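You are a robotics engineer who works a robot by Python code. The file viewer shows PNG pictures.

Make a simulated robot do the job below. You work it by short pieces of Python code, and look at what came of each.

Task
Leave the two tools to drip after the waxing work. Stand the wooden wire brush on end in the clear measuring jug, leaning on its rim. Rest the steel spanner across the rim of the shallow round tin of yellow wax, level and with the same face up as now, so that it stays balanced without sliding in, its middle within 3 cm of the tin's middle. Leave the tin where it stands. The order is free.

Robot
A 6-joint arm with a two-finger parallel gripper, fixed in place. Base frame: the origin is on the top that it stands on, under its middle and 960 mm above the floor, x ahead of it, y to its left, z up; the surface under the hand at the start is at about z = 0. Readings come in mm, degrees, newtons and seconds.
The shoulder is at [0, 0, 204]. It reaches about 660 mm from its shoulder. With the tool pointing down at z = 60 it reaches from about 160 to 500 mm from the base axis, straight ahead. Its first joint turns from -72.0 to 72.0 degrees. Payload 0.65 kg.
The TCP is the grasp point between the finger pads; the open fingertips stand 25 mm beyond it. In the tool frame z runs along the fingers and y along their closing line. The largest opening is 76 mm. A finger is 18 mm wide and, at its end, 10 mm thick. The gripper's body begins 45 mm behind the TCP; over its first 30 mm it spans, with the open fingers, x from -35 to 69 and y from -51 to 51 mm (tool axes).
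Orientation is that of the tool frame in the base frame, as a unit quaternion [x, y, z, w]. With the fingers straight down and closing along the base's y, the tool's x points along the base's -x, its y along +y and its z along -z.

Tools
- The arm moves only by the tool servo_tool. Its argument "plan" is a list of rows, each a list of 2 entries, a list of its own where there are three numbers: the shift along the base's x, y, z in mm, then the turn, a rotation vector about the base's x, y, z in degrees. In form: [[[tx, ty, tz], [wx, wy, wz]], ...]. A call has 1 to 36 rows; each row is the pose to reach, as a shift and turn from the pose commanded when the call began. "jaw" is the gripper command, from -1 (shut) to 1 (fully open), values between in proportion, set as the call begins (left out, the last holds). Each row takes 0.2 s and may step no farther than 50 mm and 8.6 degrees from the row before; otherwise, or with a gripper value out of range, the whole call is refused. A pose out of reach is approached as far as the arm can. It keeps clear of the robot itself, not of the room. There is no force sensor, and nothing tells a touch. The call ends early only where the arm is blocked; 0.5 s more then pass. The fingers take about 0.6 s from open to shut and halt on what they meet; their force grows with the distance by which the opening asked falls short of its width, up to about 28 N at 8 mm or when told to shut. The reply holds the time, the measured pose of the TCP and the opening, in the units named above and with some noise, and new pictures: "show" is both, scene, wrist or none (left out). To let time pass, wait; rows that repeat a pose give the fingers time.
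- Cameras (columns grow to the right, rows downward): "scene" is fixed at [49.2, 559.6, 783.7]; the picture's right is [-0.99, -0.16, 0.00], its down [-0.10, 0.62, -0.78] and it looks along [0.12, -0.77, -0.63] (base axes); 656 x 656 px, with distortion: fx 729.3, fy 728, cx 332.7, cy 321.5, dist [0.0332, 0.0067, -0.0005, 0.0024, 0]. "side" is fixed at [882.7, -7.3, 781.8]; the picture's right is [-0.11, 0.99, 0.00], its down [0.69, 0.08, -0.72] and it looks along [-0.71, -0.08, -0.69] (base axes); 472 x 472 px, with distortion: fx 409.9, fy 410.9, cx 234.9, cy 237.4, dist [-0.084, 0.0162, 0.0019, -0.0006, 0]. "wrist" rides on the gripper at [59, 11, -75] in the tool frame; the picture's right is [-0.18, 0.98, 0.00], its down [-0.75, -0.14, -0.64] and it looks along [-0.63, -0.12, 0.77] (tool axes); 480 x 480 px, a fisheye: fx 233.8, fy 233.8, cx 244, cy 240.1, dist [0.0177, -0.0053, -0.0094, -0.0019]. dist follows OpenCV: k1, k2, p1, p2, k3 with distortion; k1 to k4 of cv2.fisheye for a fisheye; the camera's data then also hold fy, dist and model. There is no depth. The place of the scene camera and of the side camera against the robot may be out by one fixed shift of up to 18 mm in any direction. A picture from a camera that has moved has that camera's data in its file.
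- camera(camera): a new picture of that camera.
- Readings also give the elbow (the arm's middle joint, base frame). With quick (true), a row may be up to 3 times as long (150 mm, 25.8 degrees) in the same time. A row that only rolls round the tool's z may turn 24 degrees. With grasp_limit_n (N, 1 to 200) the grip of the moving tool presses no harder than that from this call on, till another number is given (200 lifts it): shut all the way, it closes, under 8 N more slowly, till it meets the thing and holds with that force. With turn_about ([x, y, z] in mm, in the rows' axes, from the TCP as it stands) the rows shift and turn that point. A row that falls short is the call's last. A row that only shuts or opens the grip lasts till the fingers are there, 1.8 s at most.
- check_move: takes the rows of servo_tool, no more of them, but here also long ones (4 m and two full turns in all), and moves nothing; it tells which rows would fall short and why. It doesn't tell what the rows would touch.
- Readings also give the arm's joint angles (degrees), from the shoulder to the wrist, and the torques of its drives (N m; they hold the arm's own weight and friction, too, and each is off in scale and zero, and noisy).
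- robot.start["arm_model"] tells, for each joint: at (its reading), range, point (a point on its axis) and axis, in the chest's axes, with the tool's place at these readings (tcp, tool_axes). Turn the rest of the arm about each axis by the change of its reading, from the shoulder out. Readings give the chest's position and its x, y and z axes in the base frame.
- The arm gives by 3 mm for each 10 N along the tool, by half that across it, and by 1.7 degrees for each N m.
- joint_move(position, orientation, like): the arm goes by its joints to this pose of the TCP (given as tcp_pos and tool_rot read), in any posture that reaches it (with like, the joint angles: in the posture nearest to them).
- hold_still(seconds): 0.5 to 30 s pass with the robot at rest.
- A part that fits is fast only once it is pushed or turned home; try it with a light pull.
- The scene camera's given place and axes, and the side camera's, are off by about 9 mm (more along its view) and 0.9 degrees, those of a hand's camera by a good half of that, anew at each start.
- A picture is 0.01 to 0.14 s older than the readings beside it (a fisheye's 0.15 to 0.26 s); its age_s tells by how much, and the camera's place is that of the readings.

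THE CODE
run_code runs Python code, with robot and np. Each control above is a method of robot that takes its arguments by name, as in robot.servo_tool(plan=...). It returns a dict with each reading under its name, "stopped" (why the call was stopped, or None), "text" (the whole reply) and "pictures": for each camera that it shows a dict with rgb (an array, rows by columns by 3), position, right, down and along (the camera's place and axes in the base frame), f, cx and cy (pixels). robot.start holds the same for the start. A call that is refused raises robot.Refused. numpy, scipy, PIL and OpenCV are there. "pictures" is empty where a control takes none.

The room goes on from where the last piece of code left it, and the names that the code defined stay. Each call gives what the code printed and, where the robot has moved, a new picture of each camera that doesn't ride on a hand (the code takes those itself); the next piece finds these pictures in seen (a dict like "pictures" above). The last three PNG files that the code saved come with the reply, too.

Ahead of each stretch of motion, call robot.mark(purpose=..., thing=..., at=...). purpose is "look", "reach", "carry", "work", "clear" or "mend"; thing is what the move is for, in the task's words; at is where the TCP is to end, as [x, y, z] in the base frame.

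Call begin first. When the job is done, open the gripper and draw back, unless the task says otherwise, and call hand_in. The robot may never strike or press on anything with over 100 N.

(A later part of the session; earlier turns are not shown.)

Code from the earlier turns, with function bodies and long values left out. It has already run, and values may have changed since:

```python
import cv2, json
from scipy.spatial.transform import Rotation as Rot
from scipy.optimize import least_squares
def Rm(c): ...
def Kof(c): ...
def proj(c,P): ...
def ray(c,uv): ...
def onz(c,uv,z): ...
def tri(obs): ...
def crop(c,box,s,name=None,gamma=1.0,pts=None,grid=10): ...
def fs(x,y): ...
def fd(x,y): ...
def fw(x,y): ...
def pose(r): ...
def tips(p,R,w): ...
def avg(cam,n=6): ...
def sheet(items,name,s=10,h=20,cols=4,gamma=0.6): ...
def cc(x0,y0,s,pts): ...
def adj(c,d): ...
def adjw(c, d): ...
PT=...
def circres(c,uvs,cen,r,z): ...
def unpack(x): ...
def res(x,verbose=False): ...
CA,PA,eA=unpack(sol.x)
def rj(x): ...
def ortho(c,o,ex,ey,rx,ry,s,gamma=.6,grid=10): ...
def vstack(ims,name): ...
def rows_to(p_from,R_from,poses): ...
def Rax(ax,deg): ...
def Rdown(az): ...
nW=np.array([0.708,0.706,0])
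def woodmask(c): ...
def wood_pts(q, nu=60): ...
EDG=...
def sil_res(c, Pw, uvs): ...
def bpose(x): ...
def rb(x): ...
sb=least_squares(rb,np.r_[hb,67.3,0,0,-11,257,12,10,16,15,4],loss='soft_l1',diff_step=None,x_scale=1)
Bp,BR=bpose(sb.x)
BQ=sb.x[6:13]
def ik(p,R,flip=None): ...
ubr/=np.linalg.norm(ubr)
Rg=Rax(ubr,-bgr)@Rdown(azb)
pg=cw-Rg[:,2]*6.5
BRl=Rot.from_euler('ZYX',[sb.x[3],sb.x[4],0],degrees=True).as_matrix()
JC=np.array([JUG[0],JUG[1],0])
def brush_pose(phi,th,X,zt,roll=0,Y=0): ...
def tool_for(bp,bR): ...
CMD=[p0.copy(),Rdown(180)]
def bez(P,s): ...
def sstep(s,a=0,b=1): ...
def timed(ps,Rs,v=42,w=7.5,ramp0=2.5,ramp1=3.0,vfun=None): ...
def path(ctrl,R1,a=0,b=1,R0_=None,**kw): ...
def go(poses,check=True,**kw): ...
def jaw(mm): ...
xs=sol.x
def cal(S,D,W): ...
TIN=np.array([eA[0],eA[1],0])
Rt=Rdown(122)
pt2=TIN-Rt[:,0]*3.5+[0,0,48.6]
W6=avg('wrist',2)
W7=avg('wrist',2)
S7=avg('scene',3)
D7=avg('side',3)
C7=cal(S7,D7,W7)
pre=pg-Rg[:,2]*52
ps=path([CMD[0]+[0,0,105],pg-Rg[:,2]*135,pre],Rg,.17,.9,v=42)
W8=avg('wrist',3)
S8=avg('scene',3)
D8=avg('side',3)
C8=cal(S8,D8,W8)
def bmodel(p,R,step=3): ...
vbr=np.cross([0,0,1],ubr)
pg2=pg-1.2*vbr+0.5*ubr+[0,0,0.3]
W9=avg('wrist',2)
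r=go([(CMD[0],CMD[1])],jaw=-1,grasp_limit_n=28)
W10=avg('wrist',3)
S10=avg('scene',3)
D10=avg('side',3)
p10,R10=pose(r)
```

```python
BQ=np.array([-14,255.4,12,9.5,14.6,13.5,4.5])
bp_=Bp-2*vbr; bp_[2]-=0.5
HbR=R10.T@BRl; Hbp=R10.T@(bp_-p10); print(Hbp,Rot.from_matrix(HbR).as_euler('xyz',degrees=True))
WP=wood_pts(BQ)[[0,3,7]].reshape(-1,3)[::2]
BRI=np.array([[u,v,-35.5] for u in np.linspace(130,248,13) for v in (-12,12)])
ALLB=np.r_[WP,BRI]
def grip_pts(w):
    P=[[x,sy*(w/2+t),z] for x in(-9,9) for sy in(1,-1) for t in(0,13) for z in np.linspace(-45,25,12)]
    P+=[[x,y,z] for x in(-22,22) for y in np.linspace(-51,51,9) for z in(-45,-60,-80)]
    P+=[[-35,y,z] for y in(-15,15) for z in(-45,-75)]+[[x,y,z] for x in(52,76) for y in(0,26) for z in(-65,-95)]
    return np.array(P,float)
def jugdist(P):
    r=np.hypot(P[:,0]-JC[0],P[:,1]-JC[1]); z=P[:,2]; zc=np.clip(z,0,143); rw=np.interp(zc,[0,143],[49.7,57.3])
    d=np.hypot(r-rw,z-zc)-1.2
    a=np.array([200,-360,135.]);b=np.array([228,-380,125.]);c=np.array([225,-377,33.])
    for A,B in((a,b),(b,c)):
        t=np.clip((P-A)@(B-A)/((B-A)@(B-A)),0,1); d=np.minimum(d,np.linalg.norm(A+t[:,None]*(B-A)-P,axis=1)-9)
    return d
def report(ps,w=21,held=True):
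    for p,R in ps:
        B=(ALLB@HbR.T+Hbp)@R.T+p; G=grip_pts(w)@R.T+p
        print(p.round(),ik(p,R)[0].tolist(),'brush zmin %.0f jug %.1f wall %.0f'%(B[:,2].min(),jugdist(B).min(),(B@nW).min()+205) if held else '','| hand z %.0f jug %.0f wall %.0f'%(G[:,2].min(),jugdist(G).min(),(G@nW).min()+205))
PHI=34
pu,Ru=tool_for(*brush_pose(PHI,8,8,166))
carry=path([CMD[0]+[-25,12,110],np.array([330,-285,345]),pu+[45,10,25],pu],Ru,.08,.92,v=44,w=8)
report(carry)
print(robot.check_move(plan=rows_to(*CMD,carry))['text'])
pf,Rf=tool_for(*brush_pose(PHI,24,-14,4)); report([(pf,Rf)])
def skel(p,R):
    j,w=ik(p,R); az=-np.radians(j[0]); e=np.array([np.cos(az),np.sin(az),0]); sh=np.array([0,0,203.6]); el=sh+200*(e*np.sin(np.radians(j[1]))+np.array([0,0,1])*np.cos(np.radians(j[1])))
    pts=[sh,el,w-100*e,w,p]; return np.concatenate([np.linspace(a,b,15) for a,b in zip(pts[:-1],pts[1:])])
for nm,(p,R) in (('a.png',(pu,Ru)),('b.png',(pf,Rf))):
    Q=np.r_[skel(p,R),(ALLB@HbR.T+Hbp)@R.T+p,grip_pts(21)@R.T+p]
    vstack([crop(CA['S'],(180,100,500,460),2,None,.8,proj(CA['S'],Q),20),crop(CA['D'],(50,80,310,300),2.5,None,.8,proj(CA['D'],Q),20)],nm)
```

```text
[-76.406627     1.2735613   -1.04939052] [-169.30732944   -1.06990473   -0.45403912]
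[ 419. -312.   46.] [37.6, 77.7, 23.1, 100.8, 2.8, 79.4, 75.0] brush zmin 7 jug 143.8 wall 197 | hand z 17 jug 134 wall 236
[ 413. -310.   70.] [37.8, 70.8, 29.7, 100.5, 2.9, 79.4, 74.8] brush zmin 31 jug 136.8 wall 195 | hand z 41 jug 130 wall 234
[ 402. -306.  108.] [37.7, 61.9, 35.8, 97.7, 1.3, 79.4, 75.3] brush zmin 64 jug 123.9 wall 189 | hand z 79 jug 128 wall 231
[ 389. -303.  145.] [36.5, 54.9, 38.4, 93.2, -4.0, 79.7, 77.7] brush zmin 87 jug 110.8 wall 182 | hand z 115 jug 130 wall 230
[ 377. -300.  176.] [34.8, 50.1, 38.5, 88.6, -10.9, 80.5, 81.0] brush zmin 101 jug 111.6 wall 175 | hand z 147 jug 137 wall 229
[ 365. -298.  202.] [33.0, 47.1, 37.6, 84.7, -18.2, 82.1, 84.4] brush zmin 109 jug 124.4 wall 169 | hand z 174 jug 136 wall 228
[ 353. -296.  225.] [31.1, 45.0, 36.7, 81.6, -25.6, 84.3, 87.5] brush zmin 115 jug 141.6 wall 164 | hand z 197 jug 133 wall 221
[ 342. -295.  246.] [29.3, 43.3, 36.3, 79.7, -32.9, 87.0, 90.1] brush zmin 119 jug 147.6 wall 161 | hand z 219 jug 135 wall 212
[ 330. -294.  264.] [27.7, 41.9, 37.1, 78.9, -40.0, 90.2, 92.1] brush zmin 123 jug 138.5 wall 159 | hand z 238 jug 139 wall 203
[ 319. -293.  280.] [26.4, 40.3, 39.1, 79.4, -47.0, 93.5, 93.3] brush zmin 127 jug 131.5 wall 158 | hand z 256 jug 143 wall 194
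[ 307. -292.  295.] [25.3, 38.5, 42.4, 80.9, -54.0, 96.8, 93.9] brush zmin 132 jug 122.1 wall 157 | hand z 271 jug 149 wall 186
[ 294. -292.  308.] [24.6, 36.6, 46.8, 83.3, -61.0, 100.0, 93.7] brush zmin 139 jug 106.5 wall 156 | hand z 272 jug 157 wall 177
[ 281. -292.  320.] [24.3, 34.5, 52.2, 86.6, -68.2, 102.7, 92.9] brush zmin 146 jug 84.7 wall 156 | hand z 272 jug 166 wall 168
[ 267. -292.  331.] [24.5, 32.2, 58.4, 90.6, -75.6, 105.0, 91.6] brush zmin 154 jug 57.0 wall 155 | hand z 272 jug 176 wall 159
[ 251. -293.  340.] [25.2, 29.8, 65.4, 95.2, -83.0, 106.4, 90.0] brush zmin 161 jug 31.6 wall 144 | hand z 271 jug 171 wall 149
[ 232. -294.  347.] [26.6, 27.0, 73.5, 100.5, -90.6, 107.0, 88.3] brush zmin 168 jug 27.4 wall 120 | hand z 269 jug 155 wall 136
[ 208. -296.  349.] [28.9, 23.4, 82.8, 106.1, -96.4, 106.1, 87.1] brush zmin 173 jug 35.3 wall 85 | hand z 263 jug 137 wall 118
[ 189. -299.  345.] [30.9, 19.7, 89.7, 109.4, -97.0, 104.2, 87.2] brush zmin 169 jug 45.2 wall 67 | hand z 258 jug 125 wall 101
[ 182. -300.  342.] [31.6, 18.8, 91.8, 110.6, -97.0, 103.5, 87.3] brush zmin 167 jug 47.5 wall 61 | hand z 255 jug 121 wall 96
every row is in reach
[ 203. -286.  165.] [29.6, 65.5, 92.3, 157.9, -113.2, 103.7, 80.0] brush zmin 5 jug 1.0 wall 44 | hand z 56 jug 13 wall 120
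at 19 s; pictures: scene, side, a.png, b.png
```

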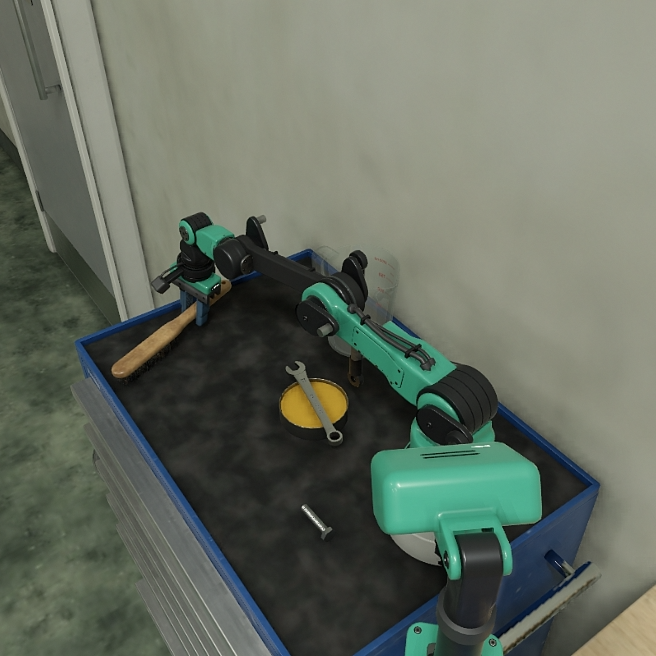

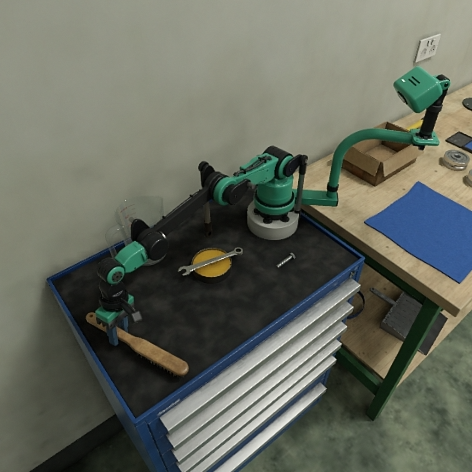

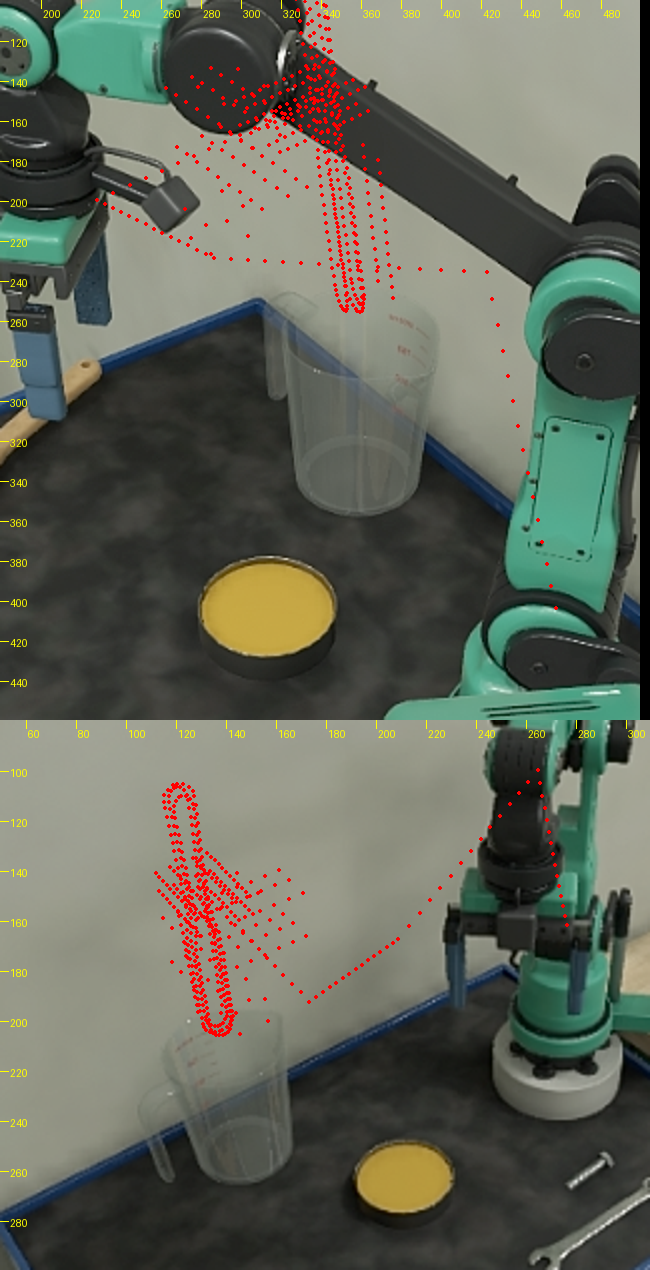

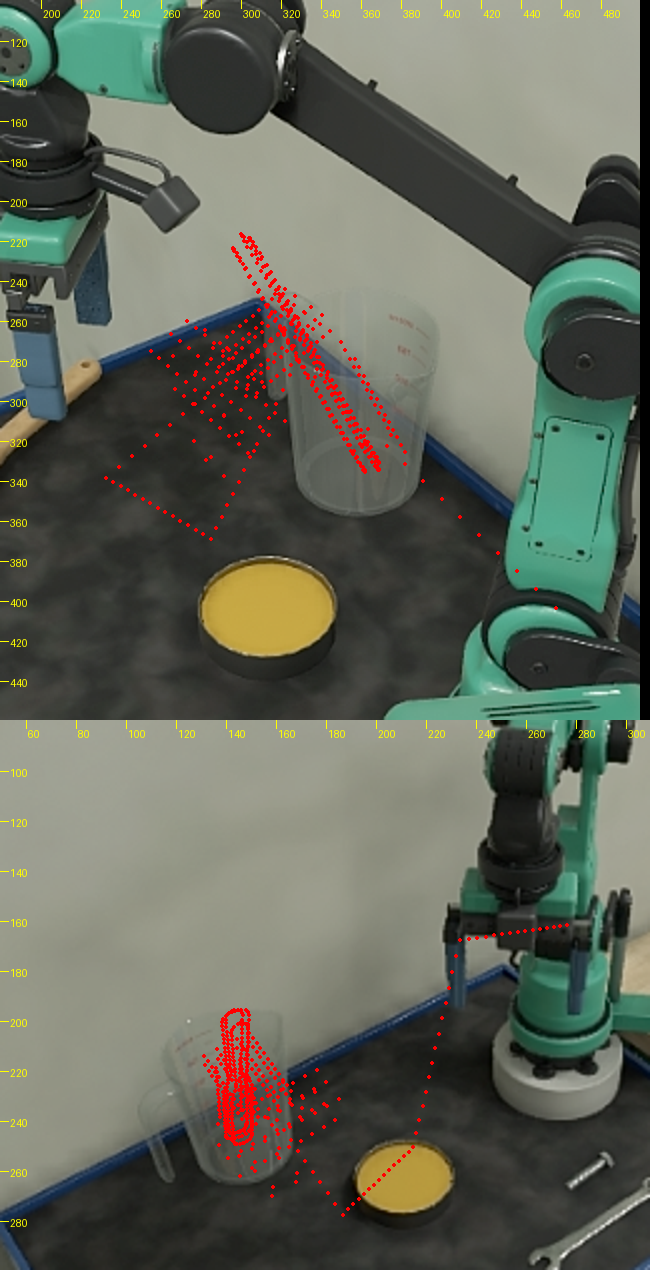

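```python
robot.mark(purpose='carry',thing='wooden wire brush',at=[float(x) for x in pf])
r=go(path([CMD[0]+[-4,2,30],np.array([404,-307,105.])],Rg,v=36,ramp0=2,ramp1=1.5))
W11=avg('wrist',3); S11=avg('scene',4); D11=avg('side',4); C11=cal(S11,D11,W11); p11,R11=pose(r)
vstack([crop(W10,(100,0,380,340),2,None,0.7),crop(W11,(100,0,380,340),2,None,0.7)],'c.png')
B=(ALLB@HbR.T+Hbp)@R11.T+p11
crop(S11,(95,200,255,370),6,'a.png',0.6,proj(C11['S'],B))
crop(D11,(70,240,200,370),8,'b.png',0.6,proj(C11['D'],B))
```

```text
rows 4 stopped None t 20.3 tcp [ 405.2 -305.7  106.4] err [1.2 1.3 1.4] [-0.08  0.34 -0.26] w 19.9 j [37.9, 63.6, 0.0, 96.6, 2.6, 79.6, 74.9] tq [-0.81, -8.82, -0.22, -5.3, 0.04, -0.16, 0.07]
at 20 s; pictures: scene, side, c.png, a.png, b.png
```

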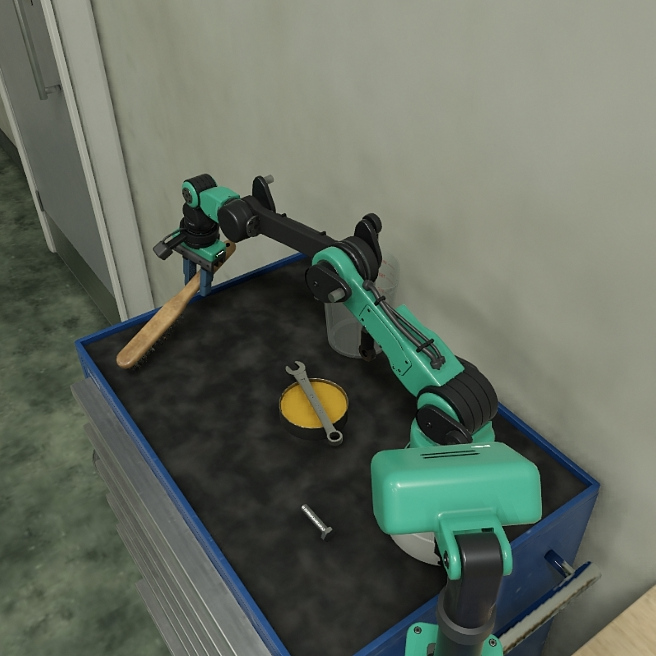

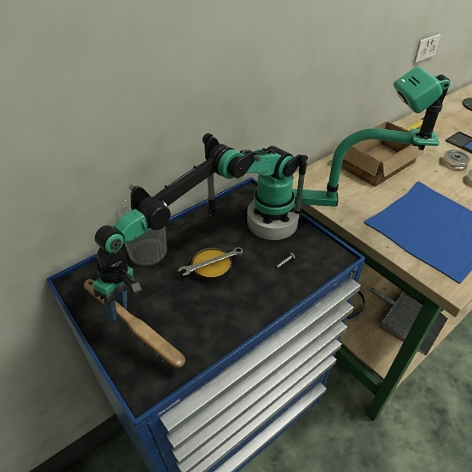

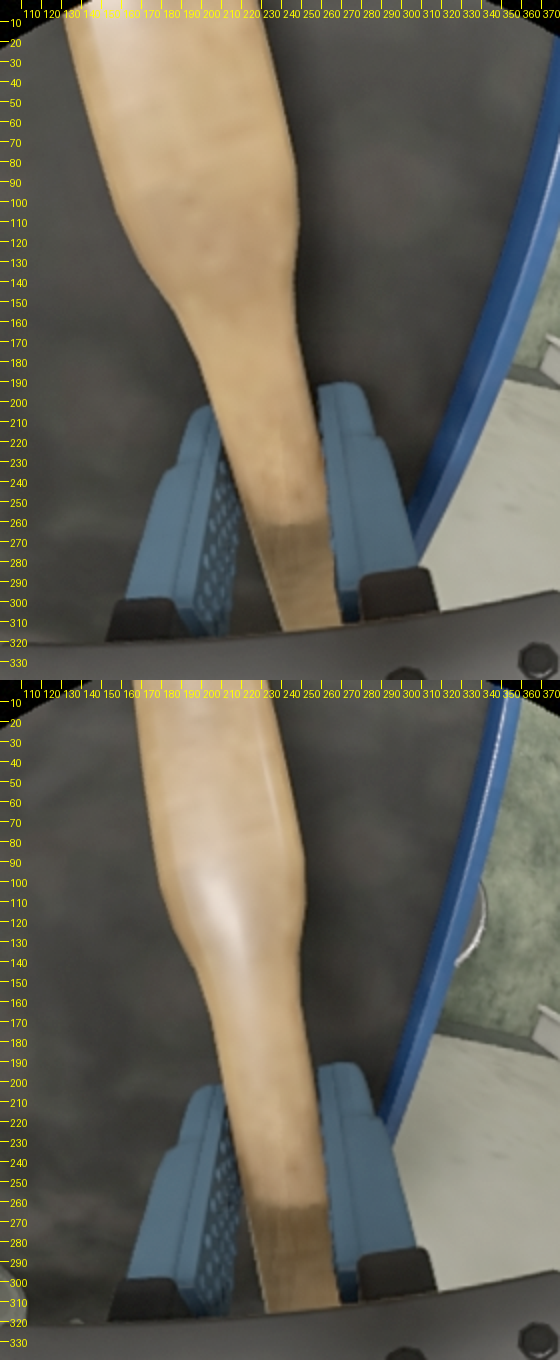

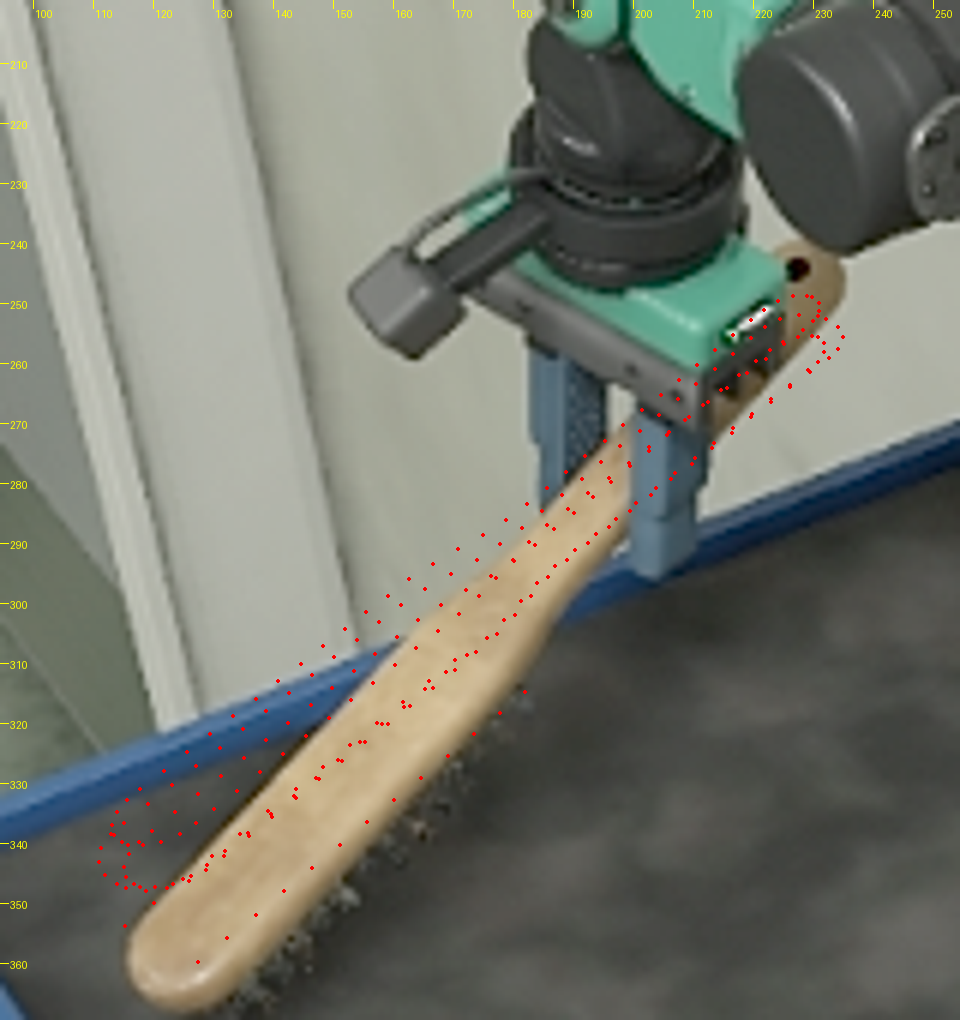

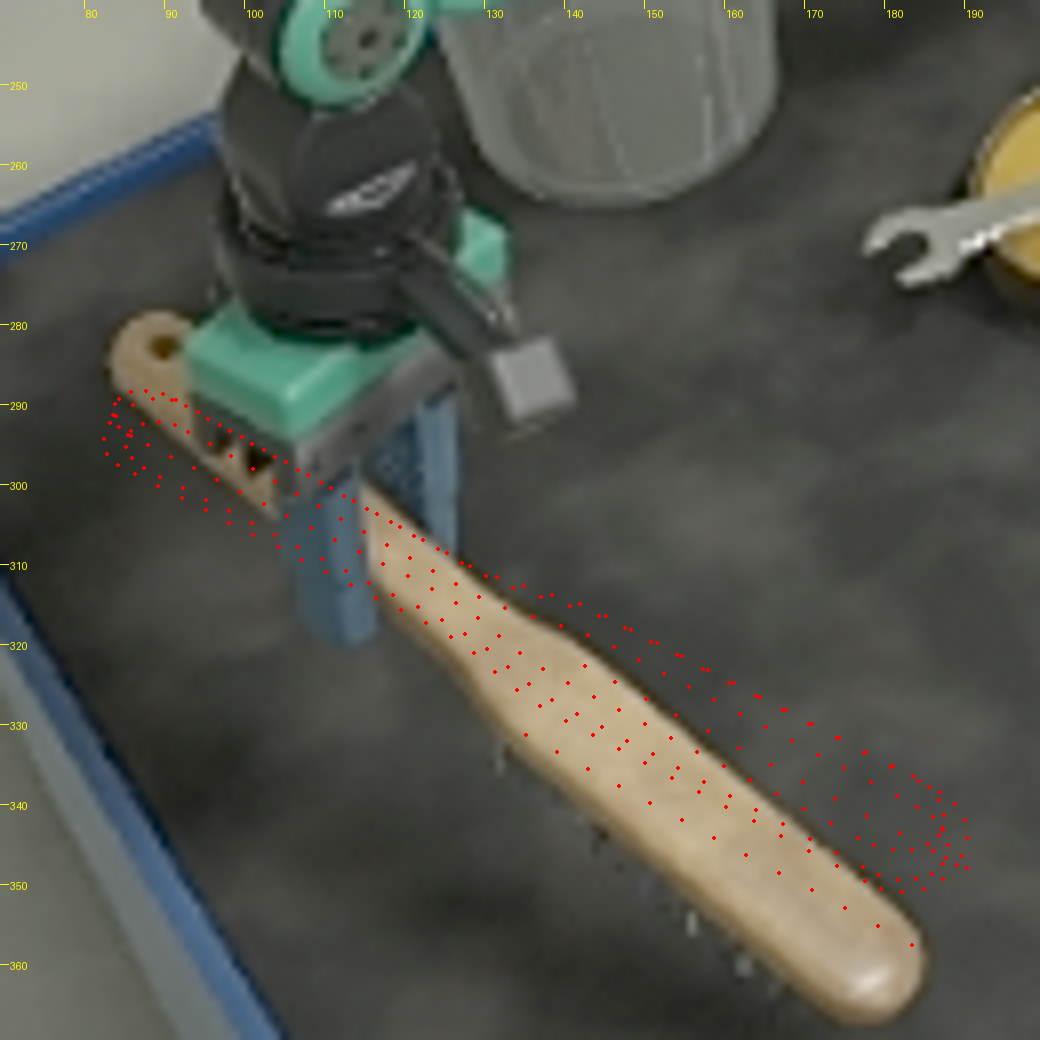

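```python
E11={'S':cc(95,200,6,[(128,950),(150,897),(240,800),(330,700),(420,612),(500,548),(560,487),(610,435),(780,243),(820,245),(843,280),(825,320),(760,395),(725,435),(625,530),(565,603),(520,675),(440,765),(350,868),(260,965),(190,1012),(145,992)]),
'D':cc(70,240,8,[(110,360),(125,325),(160,312),(190,322),(130,400),(200,458),(270,515),(380,497),(450,555),(510,603),(580,640),(660,706),(760,790),(860,872),(915,922),(926,965),(900,1010),(860,1023),(800,992),(700,910),(600,830),(510,757),(470,700),(400,630)])}
def wood_edges(c,box,thr=None,rows=None):
    im=c['rgb'].astype(np.float32); out=[]
    g=cv2.GaussianBlur(im,(0,0),.6)
    sc=g[...,0]-0.5*g[...,2]
    return sc
def wrist_edges(c,rows):
    g=c['rgb'].astype(np.float32); sc=g[...,0]; out=[]
    m=(g[...,0]-g[...,2]>14)&(g[...,0]-g[...,1]>6)&(g[...,0]>60)
    for v in rows:
        idx=np.where(m[v,110:300])[0]+110
        if len(idx)<10: continue
        for e,sg in((idx.min(),1),(idx.max(),-1)):
            d=sg*np.gradient(sc[v])[e-4:e+5]; k=d.argmax(); 
            if 0<k<8: k=k+0.5*(d[k-1]-d[k+1])/(d[k-1]-2*d[k]+d[k+1])
            out.append((e-4+k,v))
    return out
EW11=wrist_edges(W11,list(range(10,185,12))+[270,285,300])
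EW10=wrist_edges(W10,list(range(20,185,12))+[280,300])
EW9=wrist_edges(W9,list(range(20,300,14)))
EW8=wrist_edges(W8,list(range(10,250,14)))
C9W=adjw(W9,xs[12:18])
def wood_pts(q,nu=50):
    L0,L1,wh,wn,wH,t,rr=q[:7]; P=[]
    us=np.r_[L0+wh*(1-np.cos(np.linspace(0,np.pi/2,8))),np.linspace(L0+wh+2,L1-wH-2,nu),L1-wH*(1-np.cos(np.linspace(np.pi/2,0,10)))]
    u0=q[7] if len(q)>7 else 103; u1=q[8] if len(q)>8 else 138
    base=np.interp(us,[0,u0],[wh,wn])+(wH-wn)*sstep(us,u0,u1)
    hw0=np.where(us<L0+wh,np.sqrt(np.maximum(wh**2-(us-L0-wh)**2,0)),base)
    hw0=np.where(us>L1-wH,np.sqrt(np.maximum(wH**2-(us-L1+wH)**2,0)),hw0)
    for a in np.r_[np.linspace(-np.pi/2,-1e-3,4),np.linspace(1e-3,np.pi/2,4)]:
        ins=rr*(1-np.cos(a)); n=-t/2+np.sign(a)*(t/2-rr)+rr*np.sin(a)
        uu=L0+ins+(us-L0)*(L1-L0-2*ins)/(L1-L0); hw=hw0*(1-ins/base)
        P.append(np.r_[np.c_[uu,hw,np.full_like(uu,n)],np.c_[uu,-hw,np.full_like(uu,n)][::-1]])
    return np.array(P)
hole11={'S':cc(95,200,6,[(798,268)])[0],'D':cc(70,240,8,[(164,347)])[0]}
hole8=cc(60,0,3,[(616,811)])[0]
def rb2(x):
    q=x[12:21]; M=wood_pts(q); pa,Ra=bpose(x[:6]); pb,Rb=bpose(x[6:12]); sh=x[21:24]
    A=M@Ra.T+pa; B=M@Rb.T+pb
    r=[sil_res(CA[k],A,v)/.5 for k,v in EDG.items()]
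    r+=[sil_res(C8['W'],A+sh,EW8)/.7,sil_res(C9W,A+sh,EW9)/.9,(proj(C8['W'],pa+sh)[0]-hole8)/.7]
    r+=[(proj(CA[k],pa)[0]-uv)/.25 for k,uv in PT['hole'].items()]
    r+=[sil_res(C11[k],B,v)/.5 for k,v in E11.items()]+[sil_res(C11['W'],B+sh,EW11)/.9]
    r+=[(proj(C11[k],pb)[0]-uv)/.3 for k,uv in hole11.items()]
    r.append([x[5]/1,(q[6]-4)/1.5]); r.append(sh/2); return np.concatenate(r)
x0=np.r_[sb.x[:5],0,Bp+[-17,7,88],67,15,11,BQ,103,138,0,0,0]
s2=least_squares(rb2,x0,loss='soft_l1',max_nfev=40)
print(s2.x.round(2),s2.cost,len(s2.fun)); print(np.sqrt(np.diag(np.linalg.inv(s2.jac.T@s2.jac))).round(1))
pb,Rb=bpose(s2.x[6:12]); BQ=s2.x[12:21]; sh=s2.x[21:24]
HbR=R11.T@Rb; Hbp=R11.T@(pb+sh-p11); print(Hbp,Rot.from_matrix(HbR).as_euler('xyz',degrees=True),Hbp+HbR@[76,0,-7])
WP=wood_pts(BQ)[[0,3,7]].reshape(-1,3)[::2]; ALLB=np.r_[WP,BRI]
B=ALLB@Rb.T+pb
crop(S11,(95,200,255,385),6,'a.png',0.6,proj(C11['S'],B))
crop(D11,(70,240,200,380),8,'b.png',0.6,proj(C11['D'],B))
W11b=avg('wrist',1)
crop(W11b,(100,0,380,340),3,'c.png',0.7,proj(C11['W'],B+sh))
```

```text
[ 392.12 -384.72   38.69   67.2     1.1     2.87  369.62 -367.69  129.
   61.88   18.67   -9.    -12.26  255.54   12.03    9.49   15.53   13.26
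    3.64  102.69  137.16    2.66   -0.97   -6.03] 95.72926108704513 244
[0.2 0.5 0.5 0.1 0.2 1.7 0.3 0.5 0.5 0.1 0.2 2.4 0.7 0.5 0.3 0.2 0.2 1.
 0.9 1.7 1.8 0.5 1.2 1.1]
[-70.88479762  -2.42677529 -17.06810526] [-177.66676539  -19.05639407    1.3478072 ] [-1.34590968 -1.07572188 14.35668937]
at 20 s; pictures: a.png, b.png, c.png
```

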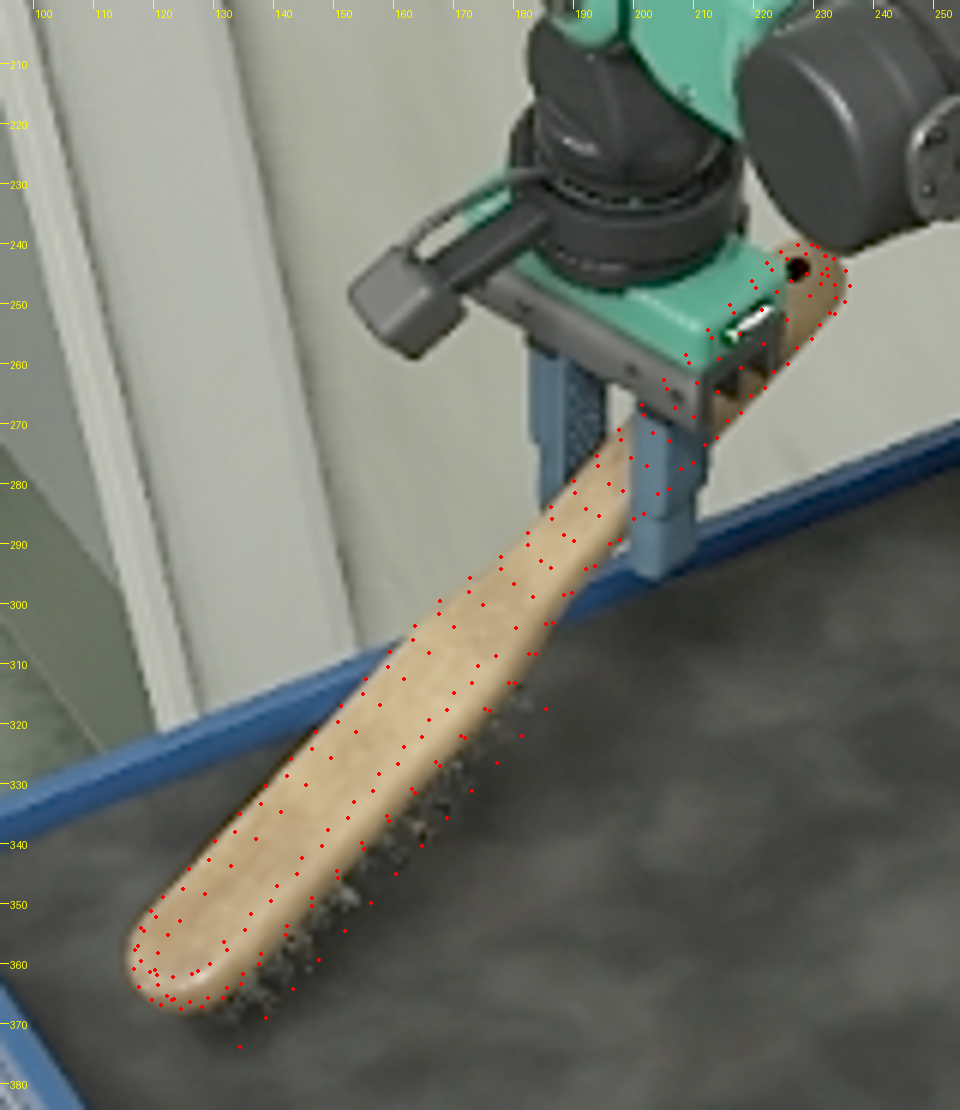

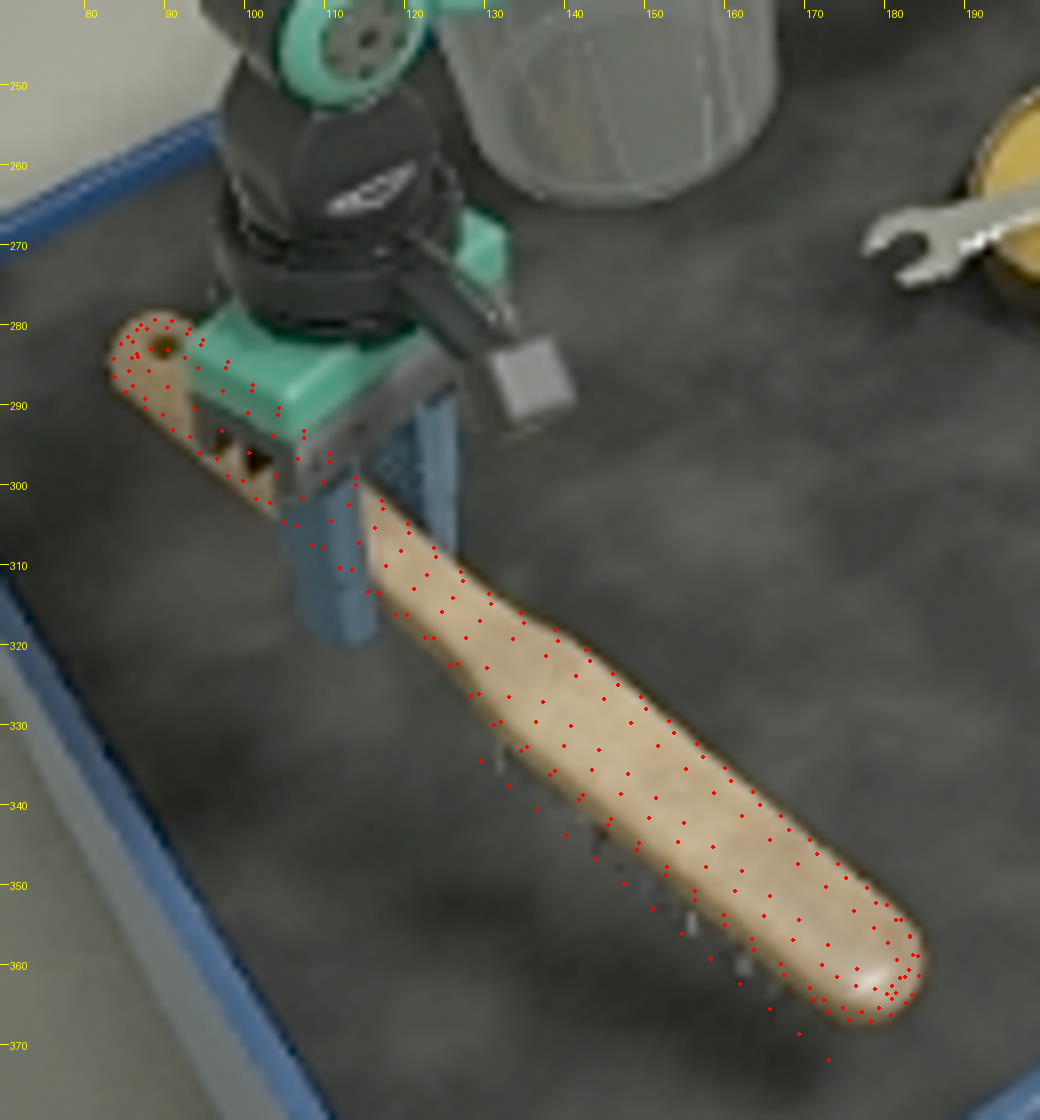

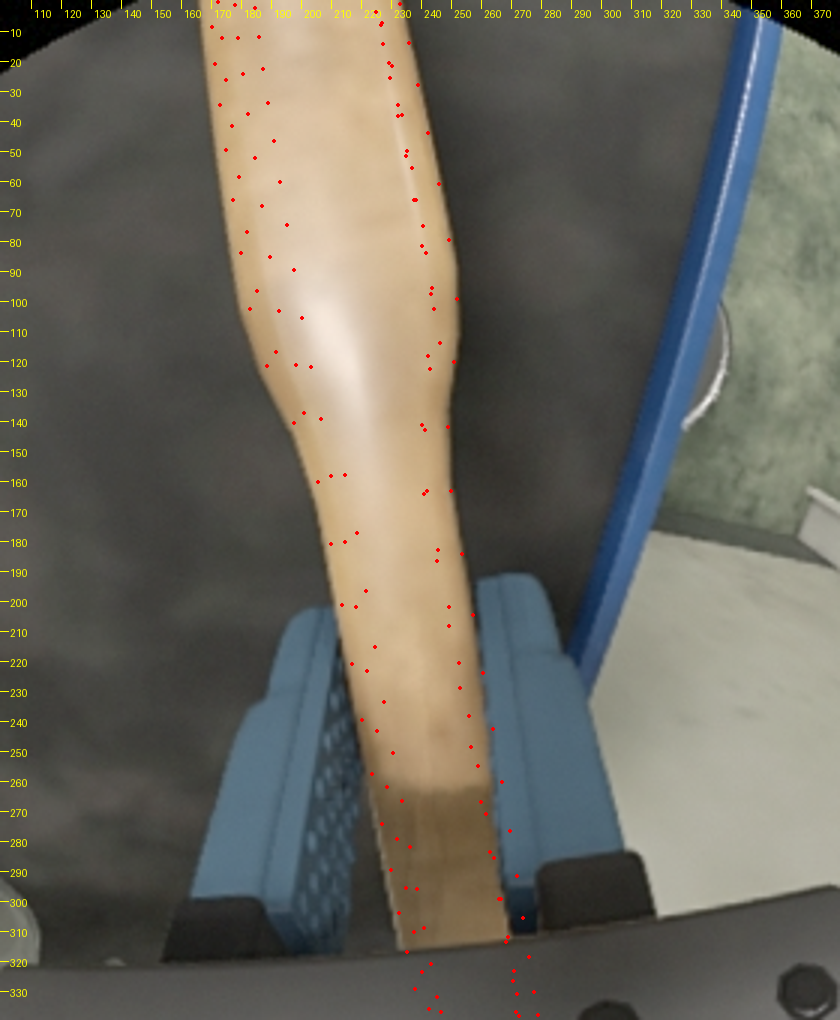

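```python
T=tips(p11,R11,19.9)
crop(S11,(160,240,240,310),10,'a.png',0.6,proj(C11['S'],T))
crop(D11,(90,275,150,335),12,'b.png',0.6,proj(C11['D'],T))
HbR=Rot.from_euler('xyz',[-179,-19,0.8],degrees=True).as_matrix(); Hbp=np.array([-2,0,9.0])-HbR@[76,0,-7]
for PHI in (50,58,65):
    pf,Rf=tool_for(*brush_pose(PHI,24,-14,4)); d=np.array([np.cos(np.radians(PHI)),np.sin(np.radians(PHI)),0])
    report([(pf,Rf),(pf+d*55+[0,0,15],Rf)])
PHI=56
pu,Ru=tool_for(*brush_pose(PHI,2,24,170))
carry=path([CMD[0]+[-20,8,70],np.array([320,-280,340]),pu+[45,15,15],pu],Ru,-.05,.9,v=40,w=7.5,ramp0=3.5)
report(carry)
print(robot.check_move(plan=rows_to(*CMD,carry))['text'])
```

```text
[ 193. -271.  165.] [25.7, 49.1, 107.8, 156.8, -95.1, 103.3, 87.6] brush zmin 4 jug 0.5 wall 45 | hand z 81 jug 13 wall 122
[ 228. -229.  180.] [16.9, 47.4, 102.5, 150.0, -95.4, 112.1, 86.8] brush zmin 19 jug -0.9 wall 99 | hand z 96 jug 49 wall 177
[ 185. -266.  165.] [24.6, 45.7, 118.4, 164.2, -95.0, 96.4, 88.2] brush zmin 4 jug 0.5 wall 44 | hand z 81 jug 13 wall 118
[ 214. -219.  180.] [14.5, 42.4, 115.6, 158.1, -95.2, 106.5, 87.3] brush zmin 19 jug -0.9 wall 97 | hand z 96 jug 49 wall 171
[ 178. -262.  165.] [24.3, 43.7, 127.3, 171.0, -95.0, 89.7, 88.8] brush zmin 4 jug 0.5 wall 44 | hand z 81 jug 13 wall 114
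[ 201. -212.  180.] [12.8, 38.8, 126.6, 165.5, -95.1, 101.2, 87.8] brush zmin 19 jug -0.9 wall 95 | hand z 96 jug 49 wall 165
[ 403. -306.  110.] [37.9, 62.0, 35.0, 97.0, 1.8, 79.3, 75.0] brush zmin 15 jug 121.3 wall 192 | hand z 81 jug 129 wall 230
[ 398. -305.  125.] [37.4, 58.8, 36.7, 95.5, -0.2, 79.3, 75.8] brush zmin 25 jug 117.9 wall 190 | hand z 96 jug 130 wall 231
[ 390. -302.  148.] [36.4, 54.3, 38.7, 92.9, -4.3, 79.3, 77.6] brush zmin 39 jug 116.9 wall 187 | hand z 118 jug 131 wall 230
[ 378. -299.  175.] [34.8, 49.2, 40.3, 89.5, -10.5, 79.6, 80.4] brush zmin 54 jug 124.7 wall 184 | hand z 146 jug 137 wall 229
[ 366. -296.  202.] [33.1, 44.9, 41.4, 86.3, -17.2, 80.5, 83.3] brush zmin 67 jug 139.4 wall 181 | hand z 172 jug 137 wall 228
[ 353. -293.  226.] [31.4, 41.2, 42.4, 83.7, -24.0, 82.0, 86.0] brush zmin 79 jug 151.5 wall 178 | hand z 197 jug 134 wall 223
[ 339. -291.  248.] [29.7, 37.8, 43.9, 81.8, -30.7, 83.8, 88.3] brush zmin 91 jug 137.6 wall 176 | hand z 220 jug 135 wall 213
[ 324. -288.  269.] [28.2, 34.5, 46.3, 80.8, -37.4, 86.0, 90.2] brush zmin 104 jug 127.1 wall 173 | hand z 242 jug 139 wall 203
[ 309. -286.  288.] [27.0, 31.0, 49.6, 80.6, -43.9, 88.4, 91.6] brush zmin 117 jug 114.3 wall 170 | hand z 263 jug 144 wall 192
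[ 292. -285.  306.] [26.0, 27.3, 54.1, 81.4, -50.5, 90.9, 92.4] brush zmin 130 jug 95.0 wall 167 | hand z 282 jug 152 wall 180
[ 273. -283.  322.] [25.4, 23.1, 59.8, 82.9, -56.9, 93.1, 92.6] brush zmin 144 jug 68.6 wall 163 | hand z 293 jug 162 wall 167
[ 251. -282.  336.] [25.3, 18.3, 66.9, 85.2, -63.4, 94.9, 92.3] brush zmin 155 jug 36.9 wall 152 | hand z 297 jug 174 wall 152
[ 225. -283.  348.] [26.1, 12.4, 75.6, 88.1, -69.5, 95.7, 91.5] brush zmin 167 jug 30.5 wall 127 | hand z 299 jug 187 wall 133
[ 196. -285.  353.] [28.3, 5.9, 84.3, 90.2, -72.9, 94.5, 90.5] brush zmin 173 jug 32.1 wall 97 | hand z 299 jug 177 wall 111
[ 177. -289.  352.] [30.6, 1.8, 89.1, 91.0, -73.0, 92.3, 89.9] brush zmin 172 jug 37.2 wall 81 | hand z 298 jug 169 wall 96
[ 171. -291.  350.] [31.4, 0.7, 90.8, 91.4, -73.0, 91.5, 89.6] brush zmin 170 jug 38.9 wall 76 | hand z 296 jug 166 wall 90
every row is in reach
at 20 s; pictures: scene, side, a.png, b.png
```

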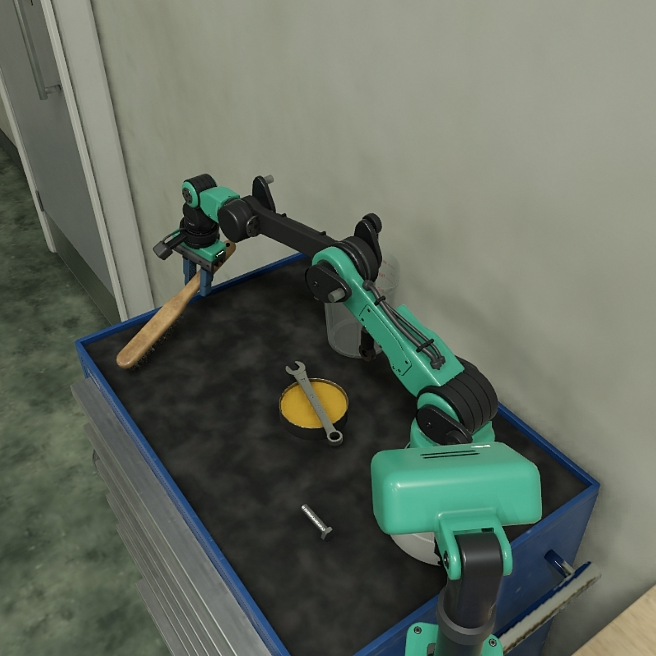

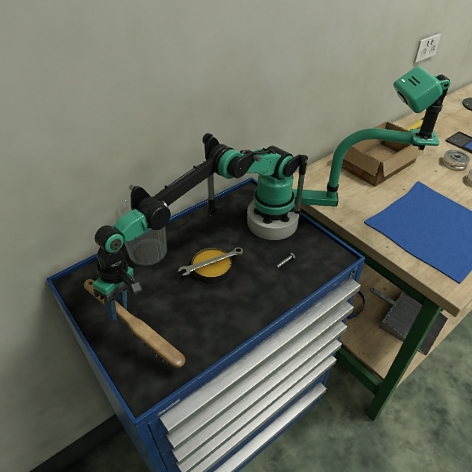

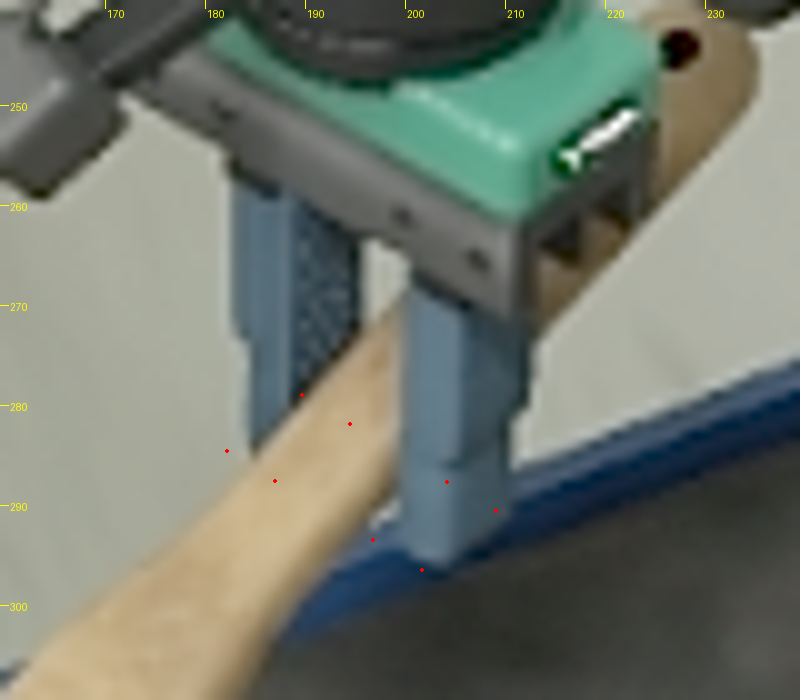

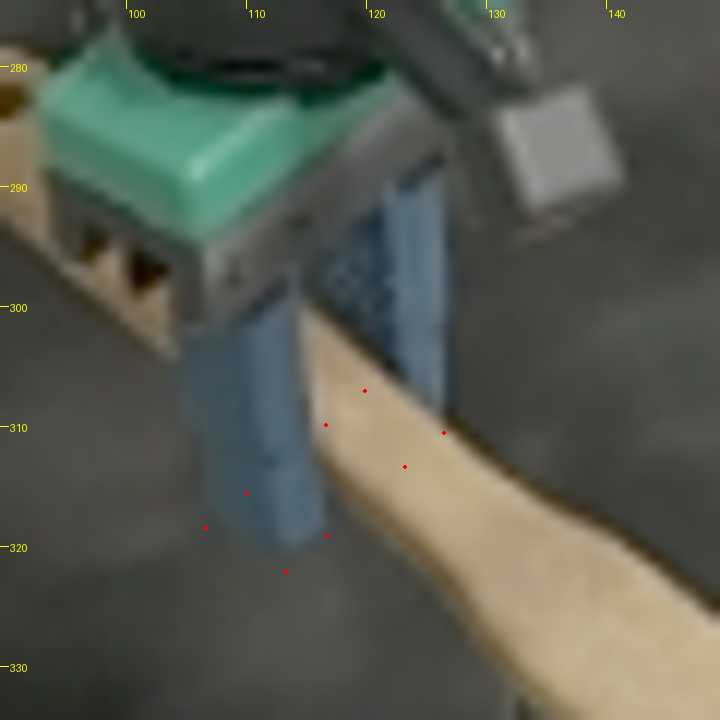

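```python
PHI=52
pf,Rf=tool_for(*brush_pose(PHI,24,-14,4))
pu,Ru=tool_for(*brush_pose(PHI,2,24,170))
robot.mark(purpose='carry',thing='wooden wire brush',at=[float(x) for x in pf])
carry=path([CMD[0]+[-20,8,75],np.array([320,-280,345]),pu+[45,15,15],pu],Ru,-.05,.9,v=40,w=7.5,ramp0=3.5)
r=go(carry)
W12=avg('wrist',3); S12=avg('scene',4); D12=avg('side',4); C12=cal(S12,D12,W12); p12,R12=pose(r)
vstack([crop(W11,(100,0,380,340),2,None,0.7),crop(W12,(100,0,380,340),2,None,0.7)],'c.png')
B=(ALLB@HbR.T+Hbp)@R12.T+p12
crop(S12,(290,60,430,300),5,'a.png',0.6,proj(C12['S'],B[::2]))
crop(D12,(80,85,190,235),8,'b.png',0.6,proj(C12['D'],B[::2]))
```

```text
rows 16 stopped None t 23.9 tcp [ 174.3 -293.   350.4] err [ 0.6 -0.8  0.4] [ 0.05 -0.09 -0.28] w 19.9 j [31.6, 5.0, 0.0, 90.7, -72.8, 95.4, 90.9] tq [-0.14, -3.88, -0.21, -5.71, -0.51, 0.03, 0.02]
at 24 s; pictures: scene, side, c.png, a.png, b.png
```

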